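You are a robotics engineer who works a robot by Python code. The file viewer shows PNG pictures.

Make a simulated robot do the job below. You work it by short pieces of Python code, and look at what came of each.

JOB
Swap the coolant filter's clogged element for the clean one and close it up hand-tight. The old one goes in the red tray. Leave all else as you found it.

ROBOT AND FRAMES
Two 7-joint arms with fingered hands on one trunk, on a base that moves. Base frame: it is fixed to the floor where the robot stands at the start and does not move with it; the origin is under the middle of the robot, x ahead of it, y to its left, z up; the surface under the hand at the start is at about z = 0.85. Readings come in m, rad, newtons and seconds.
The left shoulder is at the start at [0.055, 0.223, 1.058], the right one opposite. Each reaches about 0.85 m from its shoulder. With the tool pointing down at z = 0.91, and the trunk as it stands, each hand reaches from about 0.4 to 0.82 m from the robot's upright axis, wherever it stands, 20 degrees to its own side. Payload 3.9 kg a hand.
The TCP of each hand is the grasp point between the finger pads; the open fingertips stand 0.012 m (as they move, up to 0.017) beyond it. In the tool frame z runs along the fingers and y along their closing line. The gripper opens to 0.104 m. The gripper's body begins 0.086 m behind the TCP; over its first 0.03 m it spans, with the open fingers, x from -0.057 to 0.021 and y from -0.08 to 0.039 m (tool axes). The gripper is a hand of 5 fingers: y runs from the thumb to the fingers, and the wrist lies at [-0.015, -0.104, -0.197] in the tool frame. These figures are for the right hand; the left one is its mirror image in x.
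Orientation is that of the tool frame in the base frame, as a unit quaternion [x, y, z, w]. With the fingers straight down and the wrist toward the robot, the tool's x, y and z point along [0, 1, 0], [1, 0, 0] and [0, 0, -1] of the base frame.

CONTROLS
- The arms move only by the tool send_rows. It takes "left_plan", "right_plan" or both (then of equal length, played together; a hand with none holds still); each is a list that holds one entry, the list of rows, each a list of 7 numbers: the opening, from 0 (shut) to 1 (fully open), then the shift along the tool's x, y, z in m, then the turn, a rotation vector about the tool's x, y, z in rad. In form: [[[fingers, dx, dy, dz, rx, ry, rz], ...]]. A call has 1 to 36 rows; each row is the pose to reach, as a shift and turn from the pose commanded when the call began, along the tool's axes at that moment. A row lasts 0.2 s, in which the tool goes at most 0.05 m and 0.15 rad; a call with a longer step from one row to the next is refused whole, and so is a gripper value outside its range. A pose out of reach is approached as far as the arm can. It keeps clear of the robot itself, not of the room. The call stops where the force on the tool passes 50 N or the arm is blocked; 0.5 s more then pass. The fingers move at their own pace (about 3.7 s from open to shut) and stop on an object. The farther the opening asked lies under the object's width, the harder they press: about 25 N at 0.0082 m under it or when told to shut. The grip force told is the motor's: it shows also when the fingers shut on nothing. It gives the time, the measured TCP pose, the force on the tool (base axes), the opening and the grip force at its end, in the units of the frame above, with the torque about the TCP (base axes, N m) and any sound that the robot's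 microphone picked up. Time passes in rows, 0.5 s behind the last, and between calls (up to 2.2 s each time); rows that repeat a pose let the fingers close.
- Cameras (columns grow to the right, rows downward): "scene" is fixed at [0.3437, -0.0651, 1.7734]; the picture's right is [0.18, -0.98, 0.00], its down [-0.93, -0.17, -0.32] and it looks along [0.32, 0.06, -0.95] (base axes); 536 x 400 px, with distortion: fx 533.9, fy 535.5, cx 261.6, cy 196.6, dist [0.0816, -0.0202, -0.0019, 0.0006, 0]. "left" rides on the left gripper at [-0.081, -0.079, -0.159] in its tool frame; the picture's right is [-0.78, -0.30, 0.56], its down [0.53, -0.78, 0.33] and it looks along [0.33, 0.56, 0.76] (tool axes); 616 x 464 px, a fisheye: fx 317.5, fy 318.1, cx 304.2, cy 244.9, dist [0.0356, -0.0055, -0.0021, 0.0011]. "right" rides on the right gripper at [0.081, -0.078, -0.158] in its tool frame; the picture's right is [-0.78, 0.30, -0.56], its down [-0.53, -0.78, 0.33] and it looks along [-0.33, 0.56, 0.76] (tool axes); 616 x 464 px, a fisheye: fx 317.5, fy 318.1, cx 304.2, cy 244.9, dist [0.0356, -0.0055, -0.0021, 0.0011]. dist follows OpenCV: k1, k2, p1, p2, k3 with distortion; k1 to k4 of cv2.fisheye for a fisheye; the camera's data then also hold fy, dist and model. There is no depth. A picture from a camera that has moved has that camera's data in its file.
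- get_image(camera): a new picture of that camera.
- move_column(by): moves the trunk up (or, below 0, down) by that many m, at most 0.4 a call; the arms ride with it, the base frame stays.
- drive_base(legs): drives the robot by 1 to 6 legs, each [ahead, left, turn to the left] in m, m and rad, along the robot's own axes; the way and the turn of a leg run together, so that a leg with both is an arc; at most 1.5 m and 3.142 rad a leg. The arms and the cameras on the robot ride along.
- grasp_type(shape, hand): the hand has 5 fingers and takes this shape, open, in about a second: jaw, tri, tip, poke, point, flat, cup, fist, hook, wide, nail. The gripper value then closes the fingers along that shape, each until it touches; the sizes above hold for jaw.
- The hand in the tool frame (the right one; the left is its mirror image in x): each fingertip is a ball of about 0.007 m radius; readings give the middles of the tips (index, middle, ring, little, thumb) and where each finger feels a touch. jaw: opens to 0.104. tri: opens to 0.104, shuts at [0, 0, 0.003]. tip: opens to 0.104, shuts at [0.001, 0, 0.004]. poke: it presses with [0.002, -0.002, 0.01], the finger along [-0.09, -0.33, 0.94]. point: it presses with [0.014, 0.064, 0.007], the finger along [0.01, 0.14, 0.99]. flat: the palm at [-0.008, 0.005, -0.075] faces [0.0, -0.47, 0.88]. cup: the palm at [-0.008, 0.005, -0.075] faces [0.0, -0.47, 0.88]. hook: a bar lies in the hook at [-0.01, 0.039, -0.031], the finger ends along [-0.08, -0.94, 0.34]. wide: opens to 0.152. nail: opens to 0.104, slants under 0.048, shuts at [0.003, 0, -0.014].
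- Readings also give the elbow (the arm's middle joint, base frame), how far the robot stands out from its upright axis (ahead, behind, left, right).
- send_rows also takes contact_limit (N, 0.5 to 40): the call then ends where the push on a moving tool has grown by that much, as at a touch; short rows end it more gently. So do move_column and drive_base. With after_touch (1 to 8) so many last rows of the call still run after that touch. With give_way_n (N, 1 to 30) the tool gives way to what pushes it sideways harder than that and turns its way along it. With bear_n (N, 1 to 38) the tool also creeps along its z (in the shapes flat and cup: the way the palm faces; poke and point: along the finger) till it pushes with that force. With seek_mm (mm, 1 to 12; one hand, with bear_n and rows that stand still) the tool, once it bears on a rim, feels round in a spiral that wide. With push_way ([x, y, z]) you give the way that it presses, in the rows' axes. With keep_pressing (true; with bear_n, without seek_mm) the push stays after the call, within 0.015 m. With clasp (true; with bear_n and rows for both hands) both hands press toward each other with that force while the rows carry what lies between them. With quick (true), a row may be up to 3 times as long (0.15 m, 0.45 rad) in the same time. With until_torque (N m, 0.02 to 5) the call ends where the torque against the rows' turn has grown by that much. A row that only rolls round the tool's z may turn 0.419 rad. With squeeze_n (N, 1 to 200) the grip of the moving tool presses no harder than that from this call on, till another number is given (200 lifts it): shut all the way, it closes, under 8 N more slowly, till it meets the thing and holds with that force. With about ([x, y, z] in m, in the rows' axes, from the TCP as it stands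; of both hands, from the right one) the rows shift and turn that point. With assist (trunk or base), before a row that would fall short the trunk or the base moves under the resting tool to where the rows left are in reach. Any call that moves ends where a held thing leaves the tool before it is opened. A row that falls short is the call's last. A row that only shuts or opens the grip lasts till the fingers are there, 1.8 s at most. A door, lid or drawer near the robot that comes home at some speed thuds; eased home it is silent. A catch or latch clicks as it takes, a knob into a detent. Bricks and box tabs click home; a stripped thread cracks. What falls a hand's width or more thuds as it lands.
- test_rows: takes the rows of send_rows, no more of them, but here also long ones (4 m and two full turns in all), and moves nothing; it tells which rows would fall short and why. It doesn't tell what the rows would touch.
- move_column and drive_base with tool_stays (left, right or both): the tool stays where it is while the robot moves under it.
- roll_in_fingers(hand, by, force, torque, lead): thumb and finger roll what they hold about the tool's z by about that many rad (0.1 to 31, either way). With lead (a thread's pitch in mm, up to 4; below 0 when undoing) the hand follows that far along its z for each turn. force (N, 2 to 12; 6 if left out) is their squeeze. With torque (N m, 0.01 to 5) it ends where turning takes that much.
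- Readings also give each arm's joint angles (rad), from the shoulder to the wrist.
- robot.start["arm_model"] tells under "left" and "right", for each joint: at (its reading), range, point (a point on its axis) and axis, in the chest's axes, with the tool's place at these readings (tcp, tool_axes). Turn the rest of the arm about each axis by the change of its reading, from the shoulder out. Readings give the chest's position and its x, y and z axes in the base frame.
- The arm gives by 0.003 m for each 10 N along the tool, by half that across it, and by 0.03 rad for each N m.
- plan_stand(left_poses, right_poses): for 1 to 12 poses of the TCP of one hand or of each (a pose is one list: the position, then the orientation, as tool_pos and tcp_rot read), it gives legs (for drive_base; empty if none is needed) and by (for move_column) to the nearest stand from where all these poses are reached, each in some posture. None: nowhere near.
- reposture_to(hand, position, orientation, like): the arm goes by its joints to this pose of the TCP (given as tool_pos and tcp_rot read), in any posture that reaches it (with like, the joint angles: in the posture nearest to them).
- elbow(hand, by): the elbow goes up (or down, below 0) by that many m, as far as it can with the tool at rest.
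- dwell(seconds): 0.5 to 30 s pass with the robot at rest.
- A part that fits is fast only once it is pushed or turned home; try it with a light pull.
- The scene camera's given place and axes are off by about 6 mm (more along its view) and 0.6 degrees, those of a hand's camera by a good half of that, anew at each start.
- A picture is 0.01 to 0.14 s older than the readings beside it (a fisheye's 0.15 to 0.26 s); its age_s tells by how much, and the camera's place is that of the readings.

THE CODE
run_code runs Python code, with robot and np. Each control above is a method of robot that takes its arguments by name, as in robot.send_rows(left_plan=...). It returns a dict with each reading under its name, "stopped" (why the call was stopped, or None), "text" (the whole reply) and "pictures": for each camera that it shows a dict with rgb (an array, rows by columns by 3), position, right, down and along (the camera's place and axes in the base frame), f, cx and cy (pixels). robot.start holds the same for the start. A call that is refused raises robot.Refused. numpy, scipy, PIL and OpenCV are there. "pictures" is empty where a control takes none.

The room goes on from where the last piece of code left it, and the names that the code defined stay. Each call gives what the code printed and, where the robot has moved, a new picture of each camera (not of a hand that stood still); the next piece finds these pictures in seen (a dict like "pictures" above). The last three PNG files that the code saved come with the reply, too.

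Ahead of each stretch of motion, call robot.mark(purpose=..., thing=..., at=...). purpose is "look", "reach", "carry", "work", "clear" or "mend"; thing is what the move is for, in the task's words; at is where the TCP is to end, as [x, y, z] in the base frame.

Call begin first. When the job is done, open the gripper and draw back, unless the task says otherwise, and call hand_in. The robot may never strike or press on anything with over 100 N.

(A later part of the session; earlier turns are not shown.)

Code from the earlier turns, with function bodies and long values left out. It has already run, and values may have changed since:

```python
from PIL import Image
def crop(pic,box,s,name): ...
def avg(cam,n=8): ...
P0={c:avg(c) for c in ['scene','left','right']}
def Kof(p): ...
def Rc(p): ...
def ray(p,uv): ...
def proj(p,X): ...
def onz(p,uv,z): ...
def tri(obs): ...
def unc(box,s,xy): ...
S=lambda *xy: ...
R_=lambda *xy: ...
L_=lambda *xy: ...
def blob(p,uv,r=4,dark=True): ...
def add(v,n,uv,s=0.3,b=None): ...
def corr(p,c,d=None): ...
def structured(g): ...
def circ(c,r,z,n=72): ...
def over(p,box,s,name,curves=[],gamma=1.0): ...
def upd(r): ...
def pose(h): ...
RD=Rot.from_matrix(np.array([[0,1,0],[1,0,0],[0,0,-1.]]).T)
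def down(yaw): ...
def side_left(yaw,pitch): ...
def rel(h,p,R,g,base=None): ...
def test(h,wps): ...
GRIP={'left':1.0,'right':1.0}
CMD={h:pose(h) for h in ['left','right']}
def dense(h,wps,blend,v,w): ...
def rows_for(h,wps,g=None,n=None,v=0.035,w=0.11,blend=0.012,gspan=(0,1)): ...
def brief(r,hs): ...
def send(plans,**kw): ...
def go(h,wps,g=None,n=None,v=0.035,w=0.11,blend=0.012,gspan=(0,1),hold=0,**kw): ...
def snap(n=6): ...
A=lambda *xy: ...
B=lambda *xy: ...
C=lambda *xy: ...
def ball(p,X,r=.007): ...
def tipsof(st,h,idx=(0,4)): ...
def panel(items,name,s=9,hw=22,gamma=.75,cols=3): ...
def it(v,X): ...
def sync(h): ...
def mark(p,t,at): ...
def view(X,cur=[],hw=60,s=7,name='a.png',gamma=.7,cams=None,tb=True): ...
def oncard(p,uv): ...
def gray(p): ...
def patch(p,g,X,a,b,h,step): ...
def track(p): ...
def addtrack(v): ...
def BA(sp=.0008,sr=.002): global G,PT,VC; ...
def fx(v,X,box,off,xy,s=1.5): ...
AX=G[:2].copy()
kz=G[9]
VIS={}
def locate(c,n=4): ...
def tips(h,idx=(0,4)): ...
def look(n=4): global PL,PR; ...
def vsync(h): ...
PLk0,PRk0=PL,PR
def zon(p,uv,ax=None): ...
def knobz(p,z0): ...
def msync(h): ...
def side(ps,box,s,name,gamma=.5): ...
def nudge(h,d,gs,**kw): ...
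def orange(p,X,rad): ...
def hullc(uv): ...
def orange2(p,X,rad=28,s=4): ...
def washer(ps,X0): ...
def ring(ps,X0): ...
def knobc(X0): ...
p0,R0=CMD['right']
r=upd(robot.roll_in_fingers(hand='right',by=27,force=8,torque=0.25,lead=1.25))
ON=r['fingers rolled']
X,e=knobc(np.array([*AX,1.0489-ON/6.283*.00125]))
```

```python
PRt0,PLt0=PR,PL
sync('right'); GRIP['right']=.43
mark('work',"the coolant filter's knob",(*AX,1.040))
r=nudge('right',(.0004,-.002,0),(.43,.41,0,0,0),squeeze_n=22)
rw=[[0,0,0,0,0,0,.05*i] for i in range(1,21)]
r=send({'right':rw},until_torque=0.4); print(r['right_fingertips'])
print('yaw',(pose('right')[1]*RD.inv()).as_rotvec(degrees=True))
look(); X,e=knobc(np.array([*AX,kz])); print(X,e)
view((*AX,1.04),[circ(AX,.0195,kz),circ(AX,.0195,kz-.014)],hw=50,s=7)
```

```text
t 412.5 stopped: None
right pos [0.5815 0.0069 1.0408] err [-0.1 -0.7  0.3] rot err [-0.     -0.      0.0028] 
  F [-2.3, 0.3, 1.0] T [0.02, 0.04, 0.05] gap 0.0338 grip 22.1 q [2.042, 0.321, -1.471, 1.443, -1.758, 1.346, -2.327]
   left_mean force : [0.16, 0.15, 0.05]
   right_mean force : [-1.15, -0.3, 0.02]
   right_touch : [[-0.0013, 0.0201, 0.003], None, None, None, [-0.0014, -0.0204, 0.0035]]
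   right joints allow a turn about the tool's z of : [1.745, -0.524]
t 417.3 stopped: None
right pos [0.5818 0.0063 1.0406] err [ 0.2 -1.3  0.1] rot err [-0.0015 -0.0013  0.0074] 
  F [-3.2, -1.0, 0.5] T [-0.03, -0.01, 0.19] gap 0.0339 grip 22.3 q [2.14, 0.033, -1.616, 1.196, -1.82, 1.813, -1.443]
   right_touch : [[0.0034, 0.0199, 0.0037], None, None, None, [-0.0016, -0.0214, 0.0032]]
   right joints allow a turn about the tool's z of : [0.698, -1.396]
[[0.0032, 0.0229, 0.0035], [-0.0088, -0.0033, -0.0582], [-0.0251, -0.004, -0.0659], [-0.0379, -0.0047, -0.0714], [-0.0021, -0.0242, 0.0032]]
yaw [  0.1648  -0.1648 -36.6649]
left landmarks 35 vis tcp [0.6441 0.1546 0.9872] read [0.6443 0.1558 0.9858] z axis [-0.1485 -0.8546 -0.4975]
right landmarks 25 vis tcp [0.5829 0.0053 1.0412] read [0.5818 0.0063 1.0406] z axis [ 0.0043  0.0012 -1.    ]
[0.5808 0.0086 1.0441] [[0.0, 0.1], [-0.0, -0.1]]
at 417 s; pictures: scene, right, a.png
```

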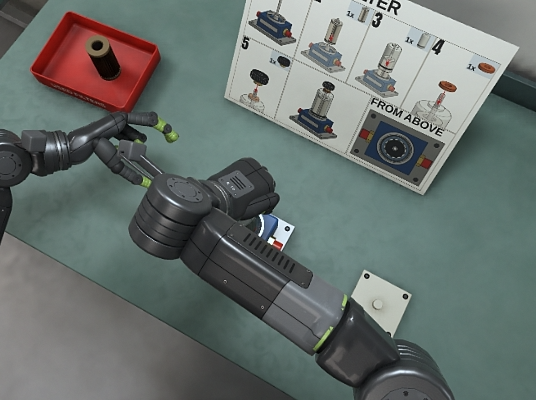

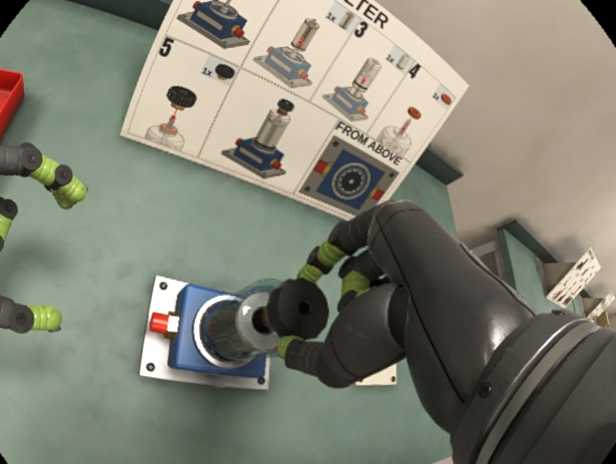

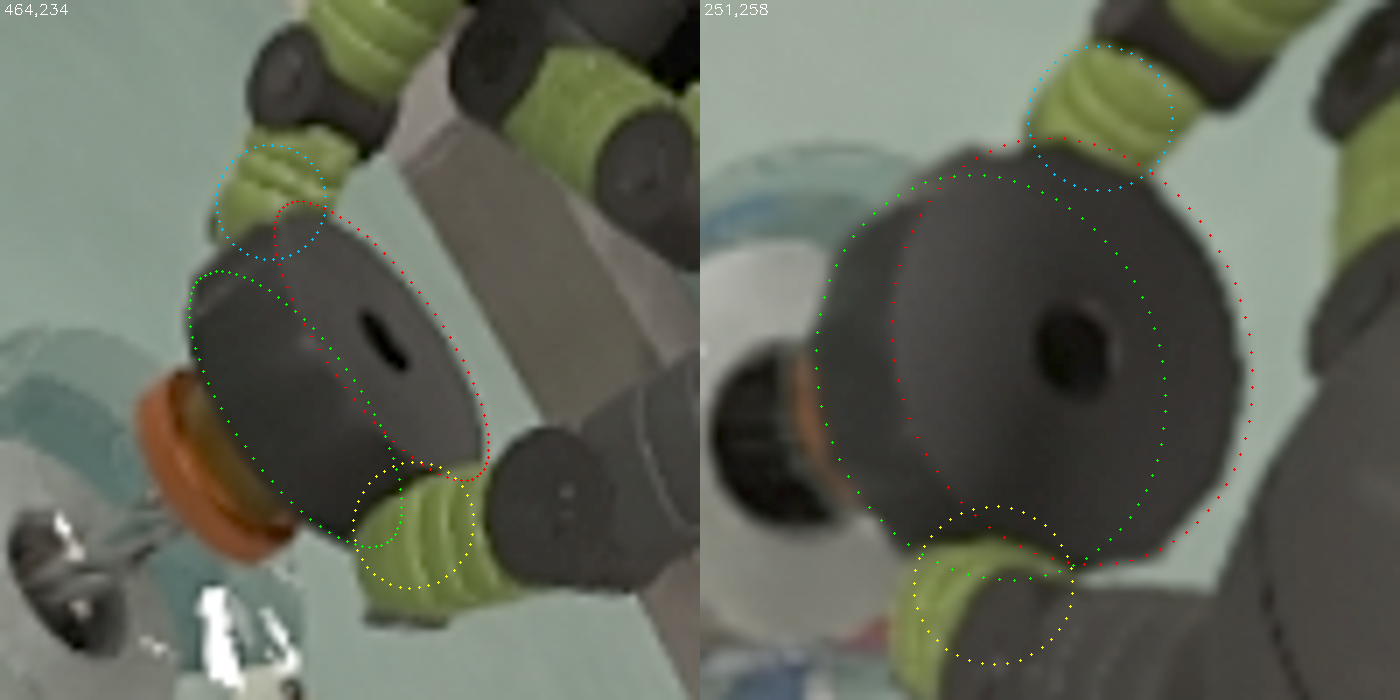

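```python
PRt1,PLt1=PR,PL
rw=[[0,0,0,0,0,0,.04*i] for i in range(1,11)]
r=send({'right':rw},until_torque=0.2); print(r['right_fingertips'])
print('yaw',(pose('right')[1]*RD.inv()).as_rotvec(degrees=True))
look(8); X,e=knobc(np.array([*AX,kz])); print(X,e)
def topview(p,z=None,h=130,st=.0002):
    g=p['rgb'].astype(np.float32).mean(2)
    I=patch(p,g,np.array([*AX,z or kz-.001]),np.array([1.,0,0]),np.array([0,-1.,0]),h*2,st/2)
    return (255*np.clip(I/130,0,1)**.6).astype(np.uint8)
Image.fromarray(np.vstack([np.hstack([topview(p) for p in (PRk0,PRt0)]),np.hstack([topview(p) for p in (PRt1,PR)])])).save('a.png')
side([PLt0,PLt1,PL],(480,255,545,325),8,'b.png',.45)
```

```text
t 419.0 stopped: stopped in row 5 (right hand): the torque grew by the amount asked; the commanded pose is now the measured one
right pos [0.5822 0.0066 1.0405] err [0. 0. 0.] rot err [0. 0. 0.] 
  F [0.1, -0.5, 0.8] T [0.01, 0.02, 0.42] gap 0.0323 grip 22.3 q [2.162, -0.014, -1.669, 1.122, -1.765, 1.847, -1.361]
   right_touch : [[-0.0018, 0.0192, 0.0027], None, None, None, [0.0003, -0.0211, 0.0032]]
   right joints allow a turn about the tool's z of : [0.524, -1.571]
   stopped in row 5 (right hand) : the torque grew by the amount asked; the commanded pose is now the measured one
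[[-0.001, 0.0223, 0.0025], [-0.0088, -0.0033, -0.0582], [-0.0251, -0.004, -0.0659], [-0.0379, -0.0047, -0.0714], [0.0002, -0.026, 0.0033]]
yaw [  0.      -0.166  -43.7382]
left landmarks 35 vis tcp [0.6448 0.1558 0.9866] read [0.6448 0.1558 0.9856] z axis [-0.1483 -0.8551 -0.4968]
right landmarks 25 vis tcp [0.5835 0.0057 1.0397] read [0.5822 0.0066 1.0405] z axis [ 0.0073 -0.0028 -1.    ]
[0.5804 0.0083 1.044 ] [[0.4, 0.5], [-0.3, -0.7]]
at 419 s; pictures: scene, right, a.png, b.png
```

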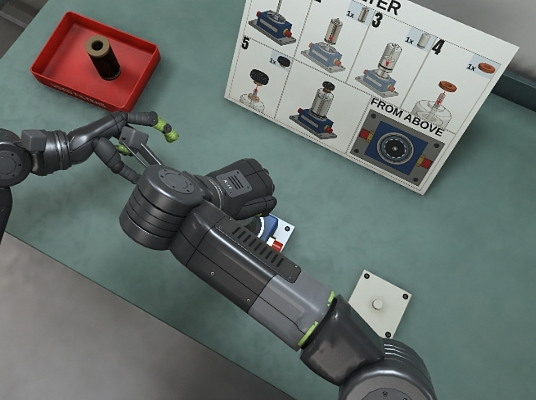

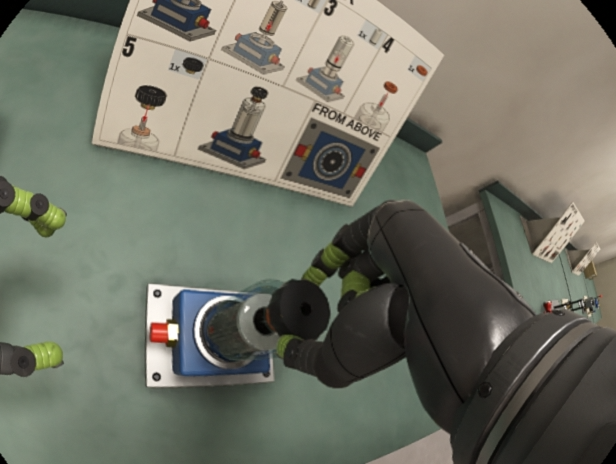

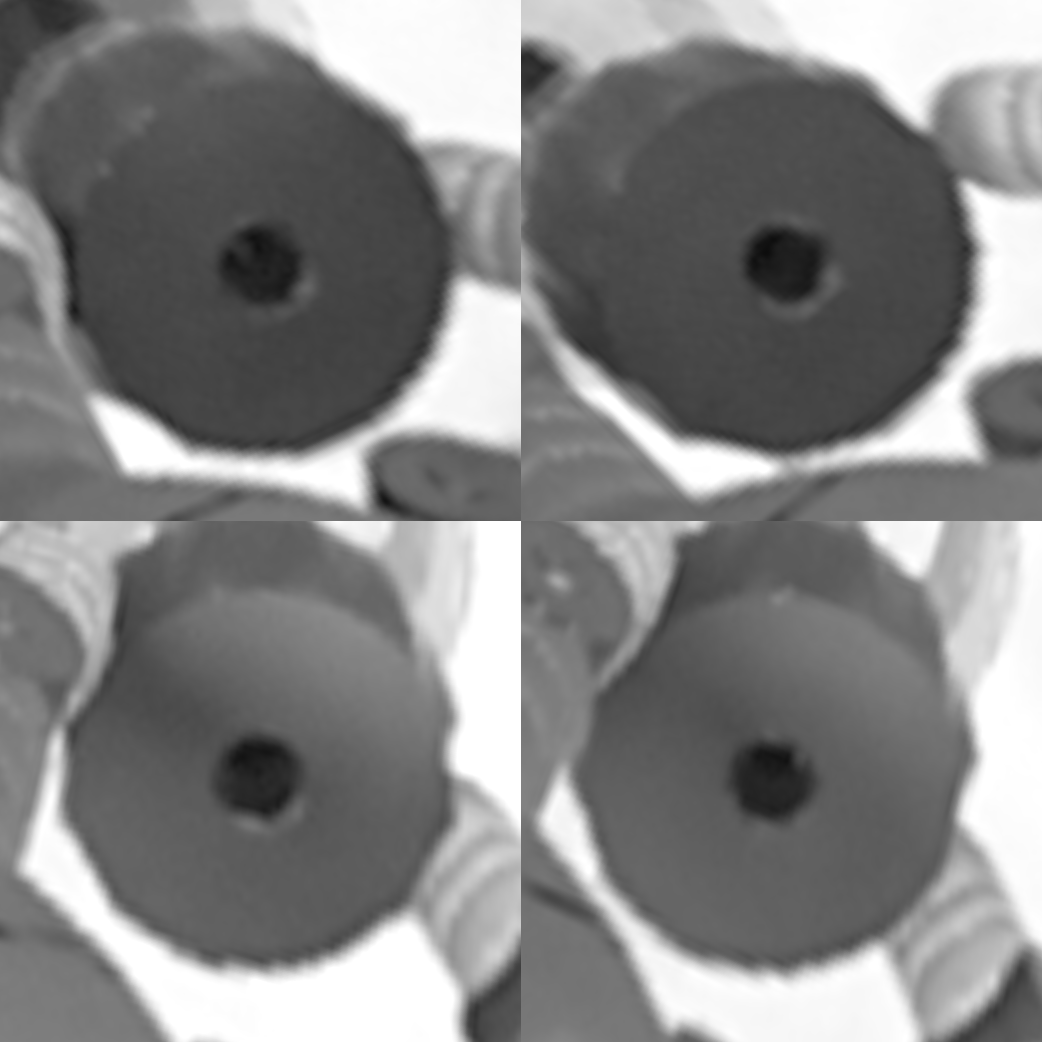

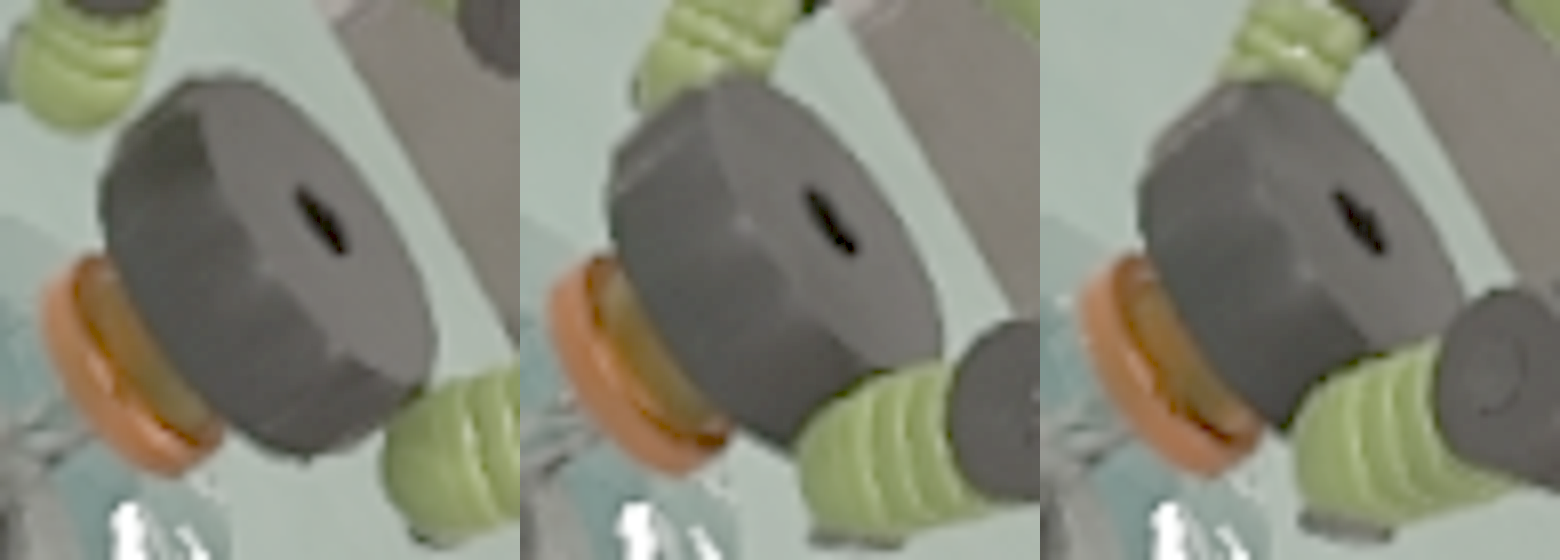

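```python
PRt2,PLt2=PR,PL
rw=[[0,0,0,0,0,0,.02*i] for i in range(1,8)]
r=send({'right':rw},until_torque=0.14); print(r['right_fingertips'])
print('yaw',(pose('right')[1]*RD.inv()).as_rotvec(degrees=True))
look(8); X,e=knobc(np.array([*AX,kz])); print(X,e)
Image.fromarray(np.hstack([topview(p) for p in (PRt2,PR)])).save('a.png')
```

```text
t 420.9 stopped: None
right pos [0.5817 0.0063 1.039 ] err [-0.5 -0.3 -1.5] rot err [-0.0015  0.0039  0.0007] 
  F [2.5, -0.5, 0.8] T [-0.01, 0.0, 0.52] gap 0.0324 grip 21.8 q [2.159, -0.068, -1.681, 1.033, -1.747, 1.911, -1.281]
   right_touch : [[-0.0008, 0.0203, 0.0024], None, None, None, [-0.0008, -0.0213, 0.0033]]
   right joints allow a turn about the tool's z of : [0.349, -1.745]
[[-0.0001, 0.0241, 0.0033], [-0.0088, -0.0033, -0.0582], [-0.0251, -0.004, -0.0659], [-0.0379, -0.0047, -0.0714], [0.0002, -0.026, 0.0033]]
yaw [ -0.1676   0.     -51.7172]
left landmarks 35 vis tcp [0.6446 0.1553 0.9866] read [0.6448 0.156  0.9855] z axis [-0.1482 -0.8549 -0.4972]
right landmarks 21 vis tcp [0.5823 0.006  1.0395] read [0.5817 0.0063 1.039 ] z axis [-0.003  -0.0049 -1.    ]
[0.5808 0.0078 1.0437] [[-0.0, -0.0], [0.0, 0.0]]
at 421 s; pictures: scene, right, a.png
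```

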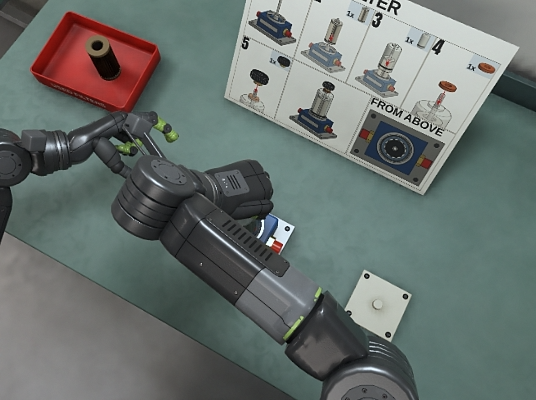

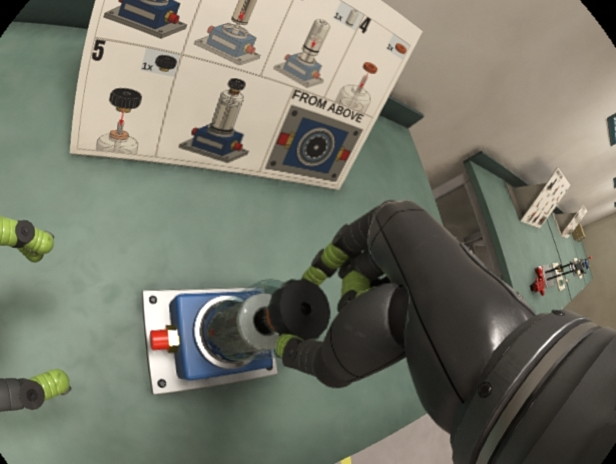

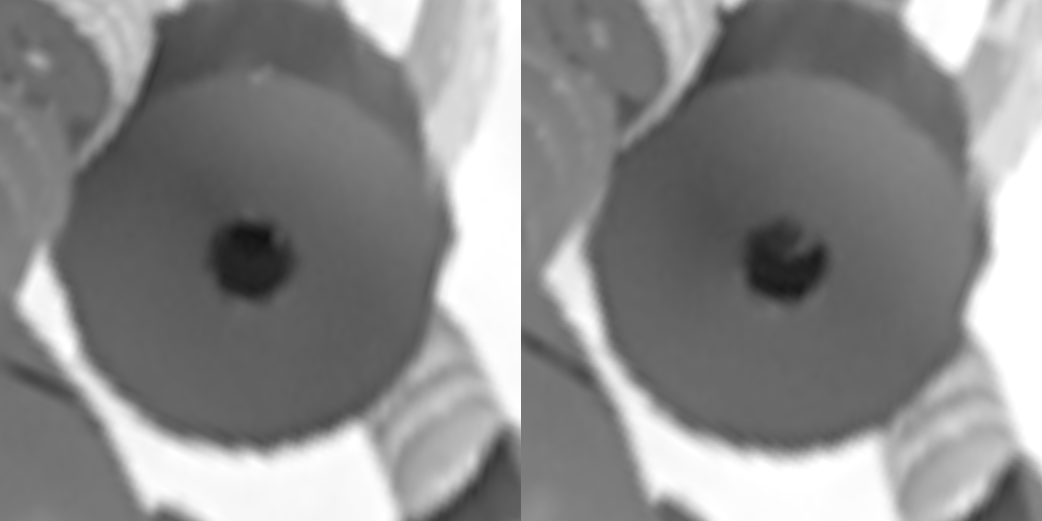

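```python
p0,R0=CMD['right']
mark('clear',"the coolant filter's knob",(.48,-.19,1.10))
GRIP['right']=.56
rr=[[.56,0,0,0,0,0,0]]+rows_for('right',[(p0+[0,0,.045],down(-42)),((.48,-.19,1.10),down(0))],g=1.0,n=13,blend=.008)
rl=[[GRIP['left'],0,0,0,0,0,0]]+rows_for('left',[((.61,.23,1.02),side_left(-90,30))],g=1.0,n=13)
t=robot.test_rows(left_plan=[rl],right_plan=[rr])['text']; print(t)
if t.startswith('every'):
    r=send({'right':rr[:1]})
    r=send({'left':rl[1:],'right':rr[1:]})
    look(); print(knobc(np.array([*AX,kz])))
    view((*AX,.97),[],hw=85,s=4.5,tb=False,gamma=.8)
    PS=avg('scene',4)
    Image.fromarray(np.hstack([P0['scene']['rgb'],PS['rgb']])).resize((1608,600),Image.LANCZOS).save('b.png')
```

```text
every row is in reach
left fingertips at the last pose, as now bent (base frame): [[0.652, 0.221, 1.027], [0.652, 0.23, 1.012], [0.603, 0.29, 1.027], [0.602, 0.301, 1.02], [0.566, 0.227, 1.019]]
right fingertips at the last pose, as now bent (base frame): [[0.5, -0.19, 1.096], [0.473, -0.197, 1.157], [0.472, -0.213, 1.165], [0.47, -0.225, 1.17], [0.45, -0.188, 1.096]]
t 422.6 stopped: None
right pos [0.5812 0.0062 1.0388] err [-1.  -0.4 -1.7] rot err [-0.0002  0.0001 -0.0138] 
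  F [0.0, 0.1, 0.4] T [0.0, -0.05, -0.01] gap 0.059 grip 0.1 q [2.157, -0.073, -1.682, 1.023, -1.745, 1.918, -1.272]
   left_mean force : [-0.04, -0.13, -0.03]
   right_mean force : [0.48, -0.31, 0.21]
   right joints allow a turn about the tool's z of : [0.349, -1.745]
t 426.3 stopped: None
left pos [0.6083 0.2288 1.0204] err [-1.7 -1.2  0.4] rot err [-0.0028  0.0051  0.0003] 
  F [0.0, 0.5, 0.3] T [-0.01, 0.03, 0.0] gap 0.1039 grip 0.0 q [1.117, 0.827, -0.417, 1.499, 1.627, -1.145, 0.709]
right pos [ 0.4762 -0.1873  1.0986] err [-3.8  2.7 -1.4] rot err [-0.0014  0.0014 -0.0198] 
  F [-0.2, -0.1, -1.0] T [-0.01, 0.01, -0.02] gap 0.104 grip 0.1 q [2.306, 0.852, -1.504, 1.923, -1.609, 1.614, -2.056]
   left joints allow a turn about the tool's z of : [1.745, -1.92]
   right joints allow a turn about the tool's z of : [2.094, -0.698]
left landmarks 37 vis tcp [0.6082 0.2284 1.0202] read [0.6083 0.2288 1.0204] z axis [-0.0018 -0.8671 -0.4981]
right landmarks 32 vis tcp [ 0.477  -0.1881  1.0996] read [ 0.4762 -0.1873  1.0986] z axis [ 0.0002 -0.0023 -1.    ]
(array([0.5811, 0.0073, 1.0438]), [[0.0, -0.2], [-0.2, 0.2]])
at 426 s; pictures: scene, right, left, a.png, b.png
```

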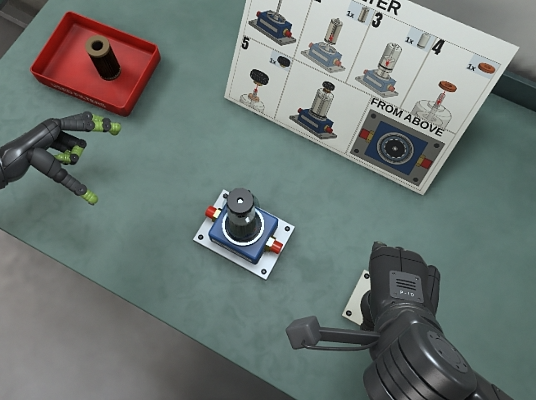

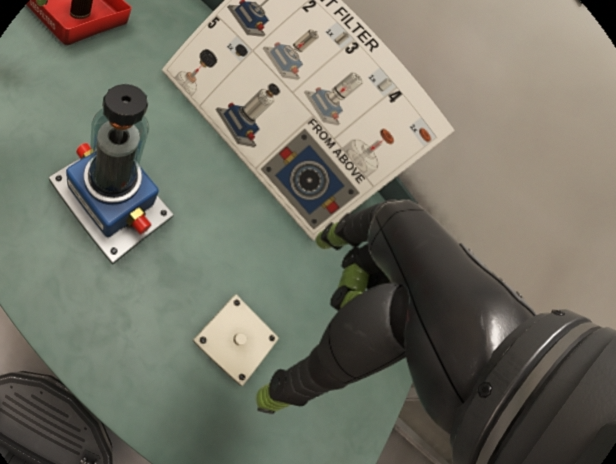

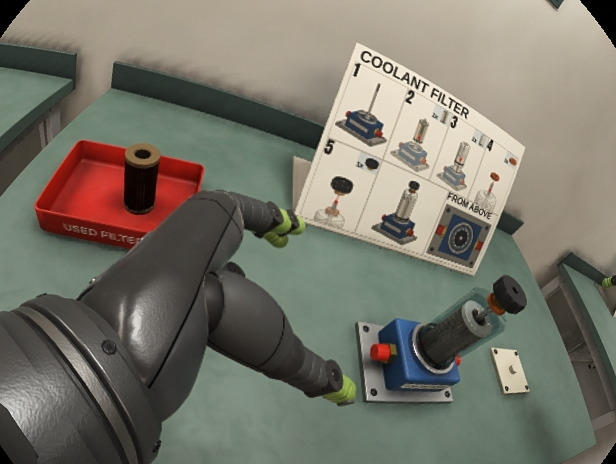

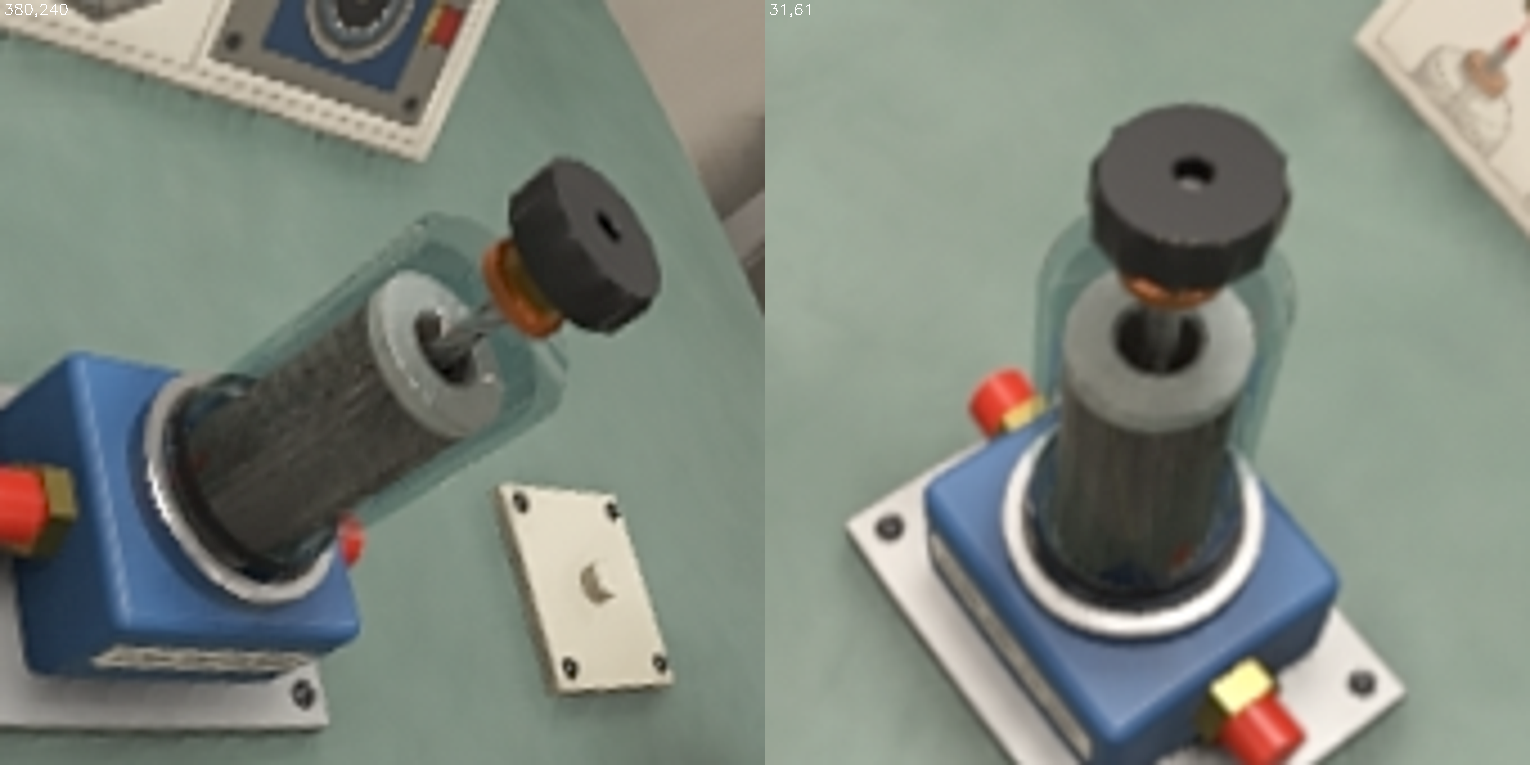

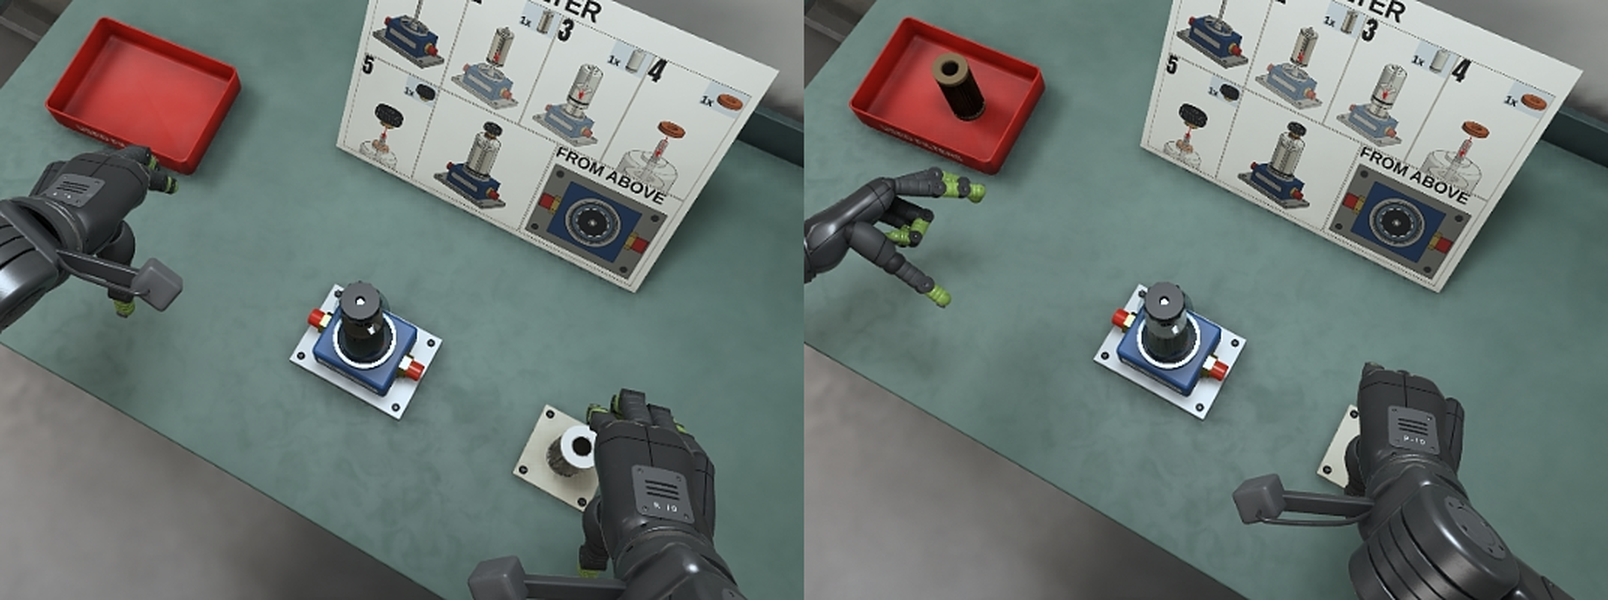

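Request:
hand_in()

```text
Handed in.
```

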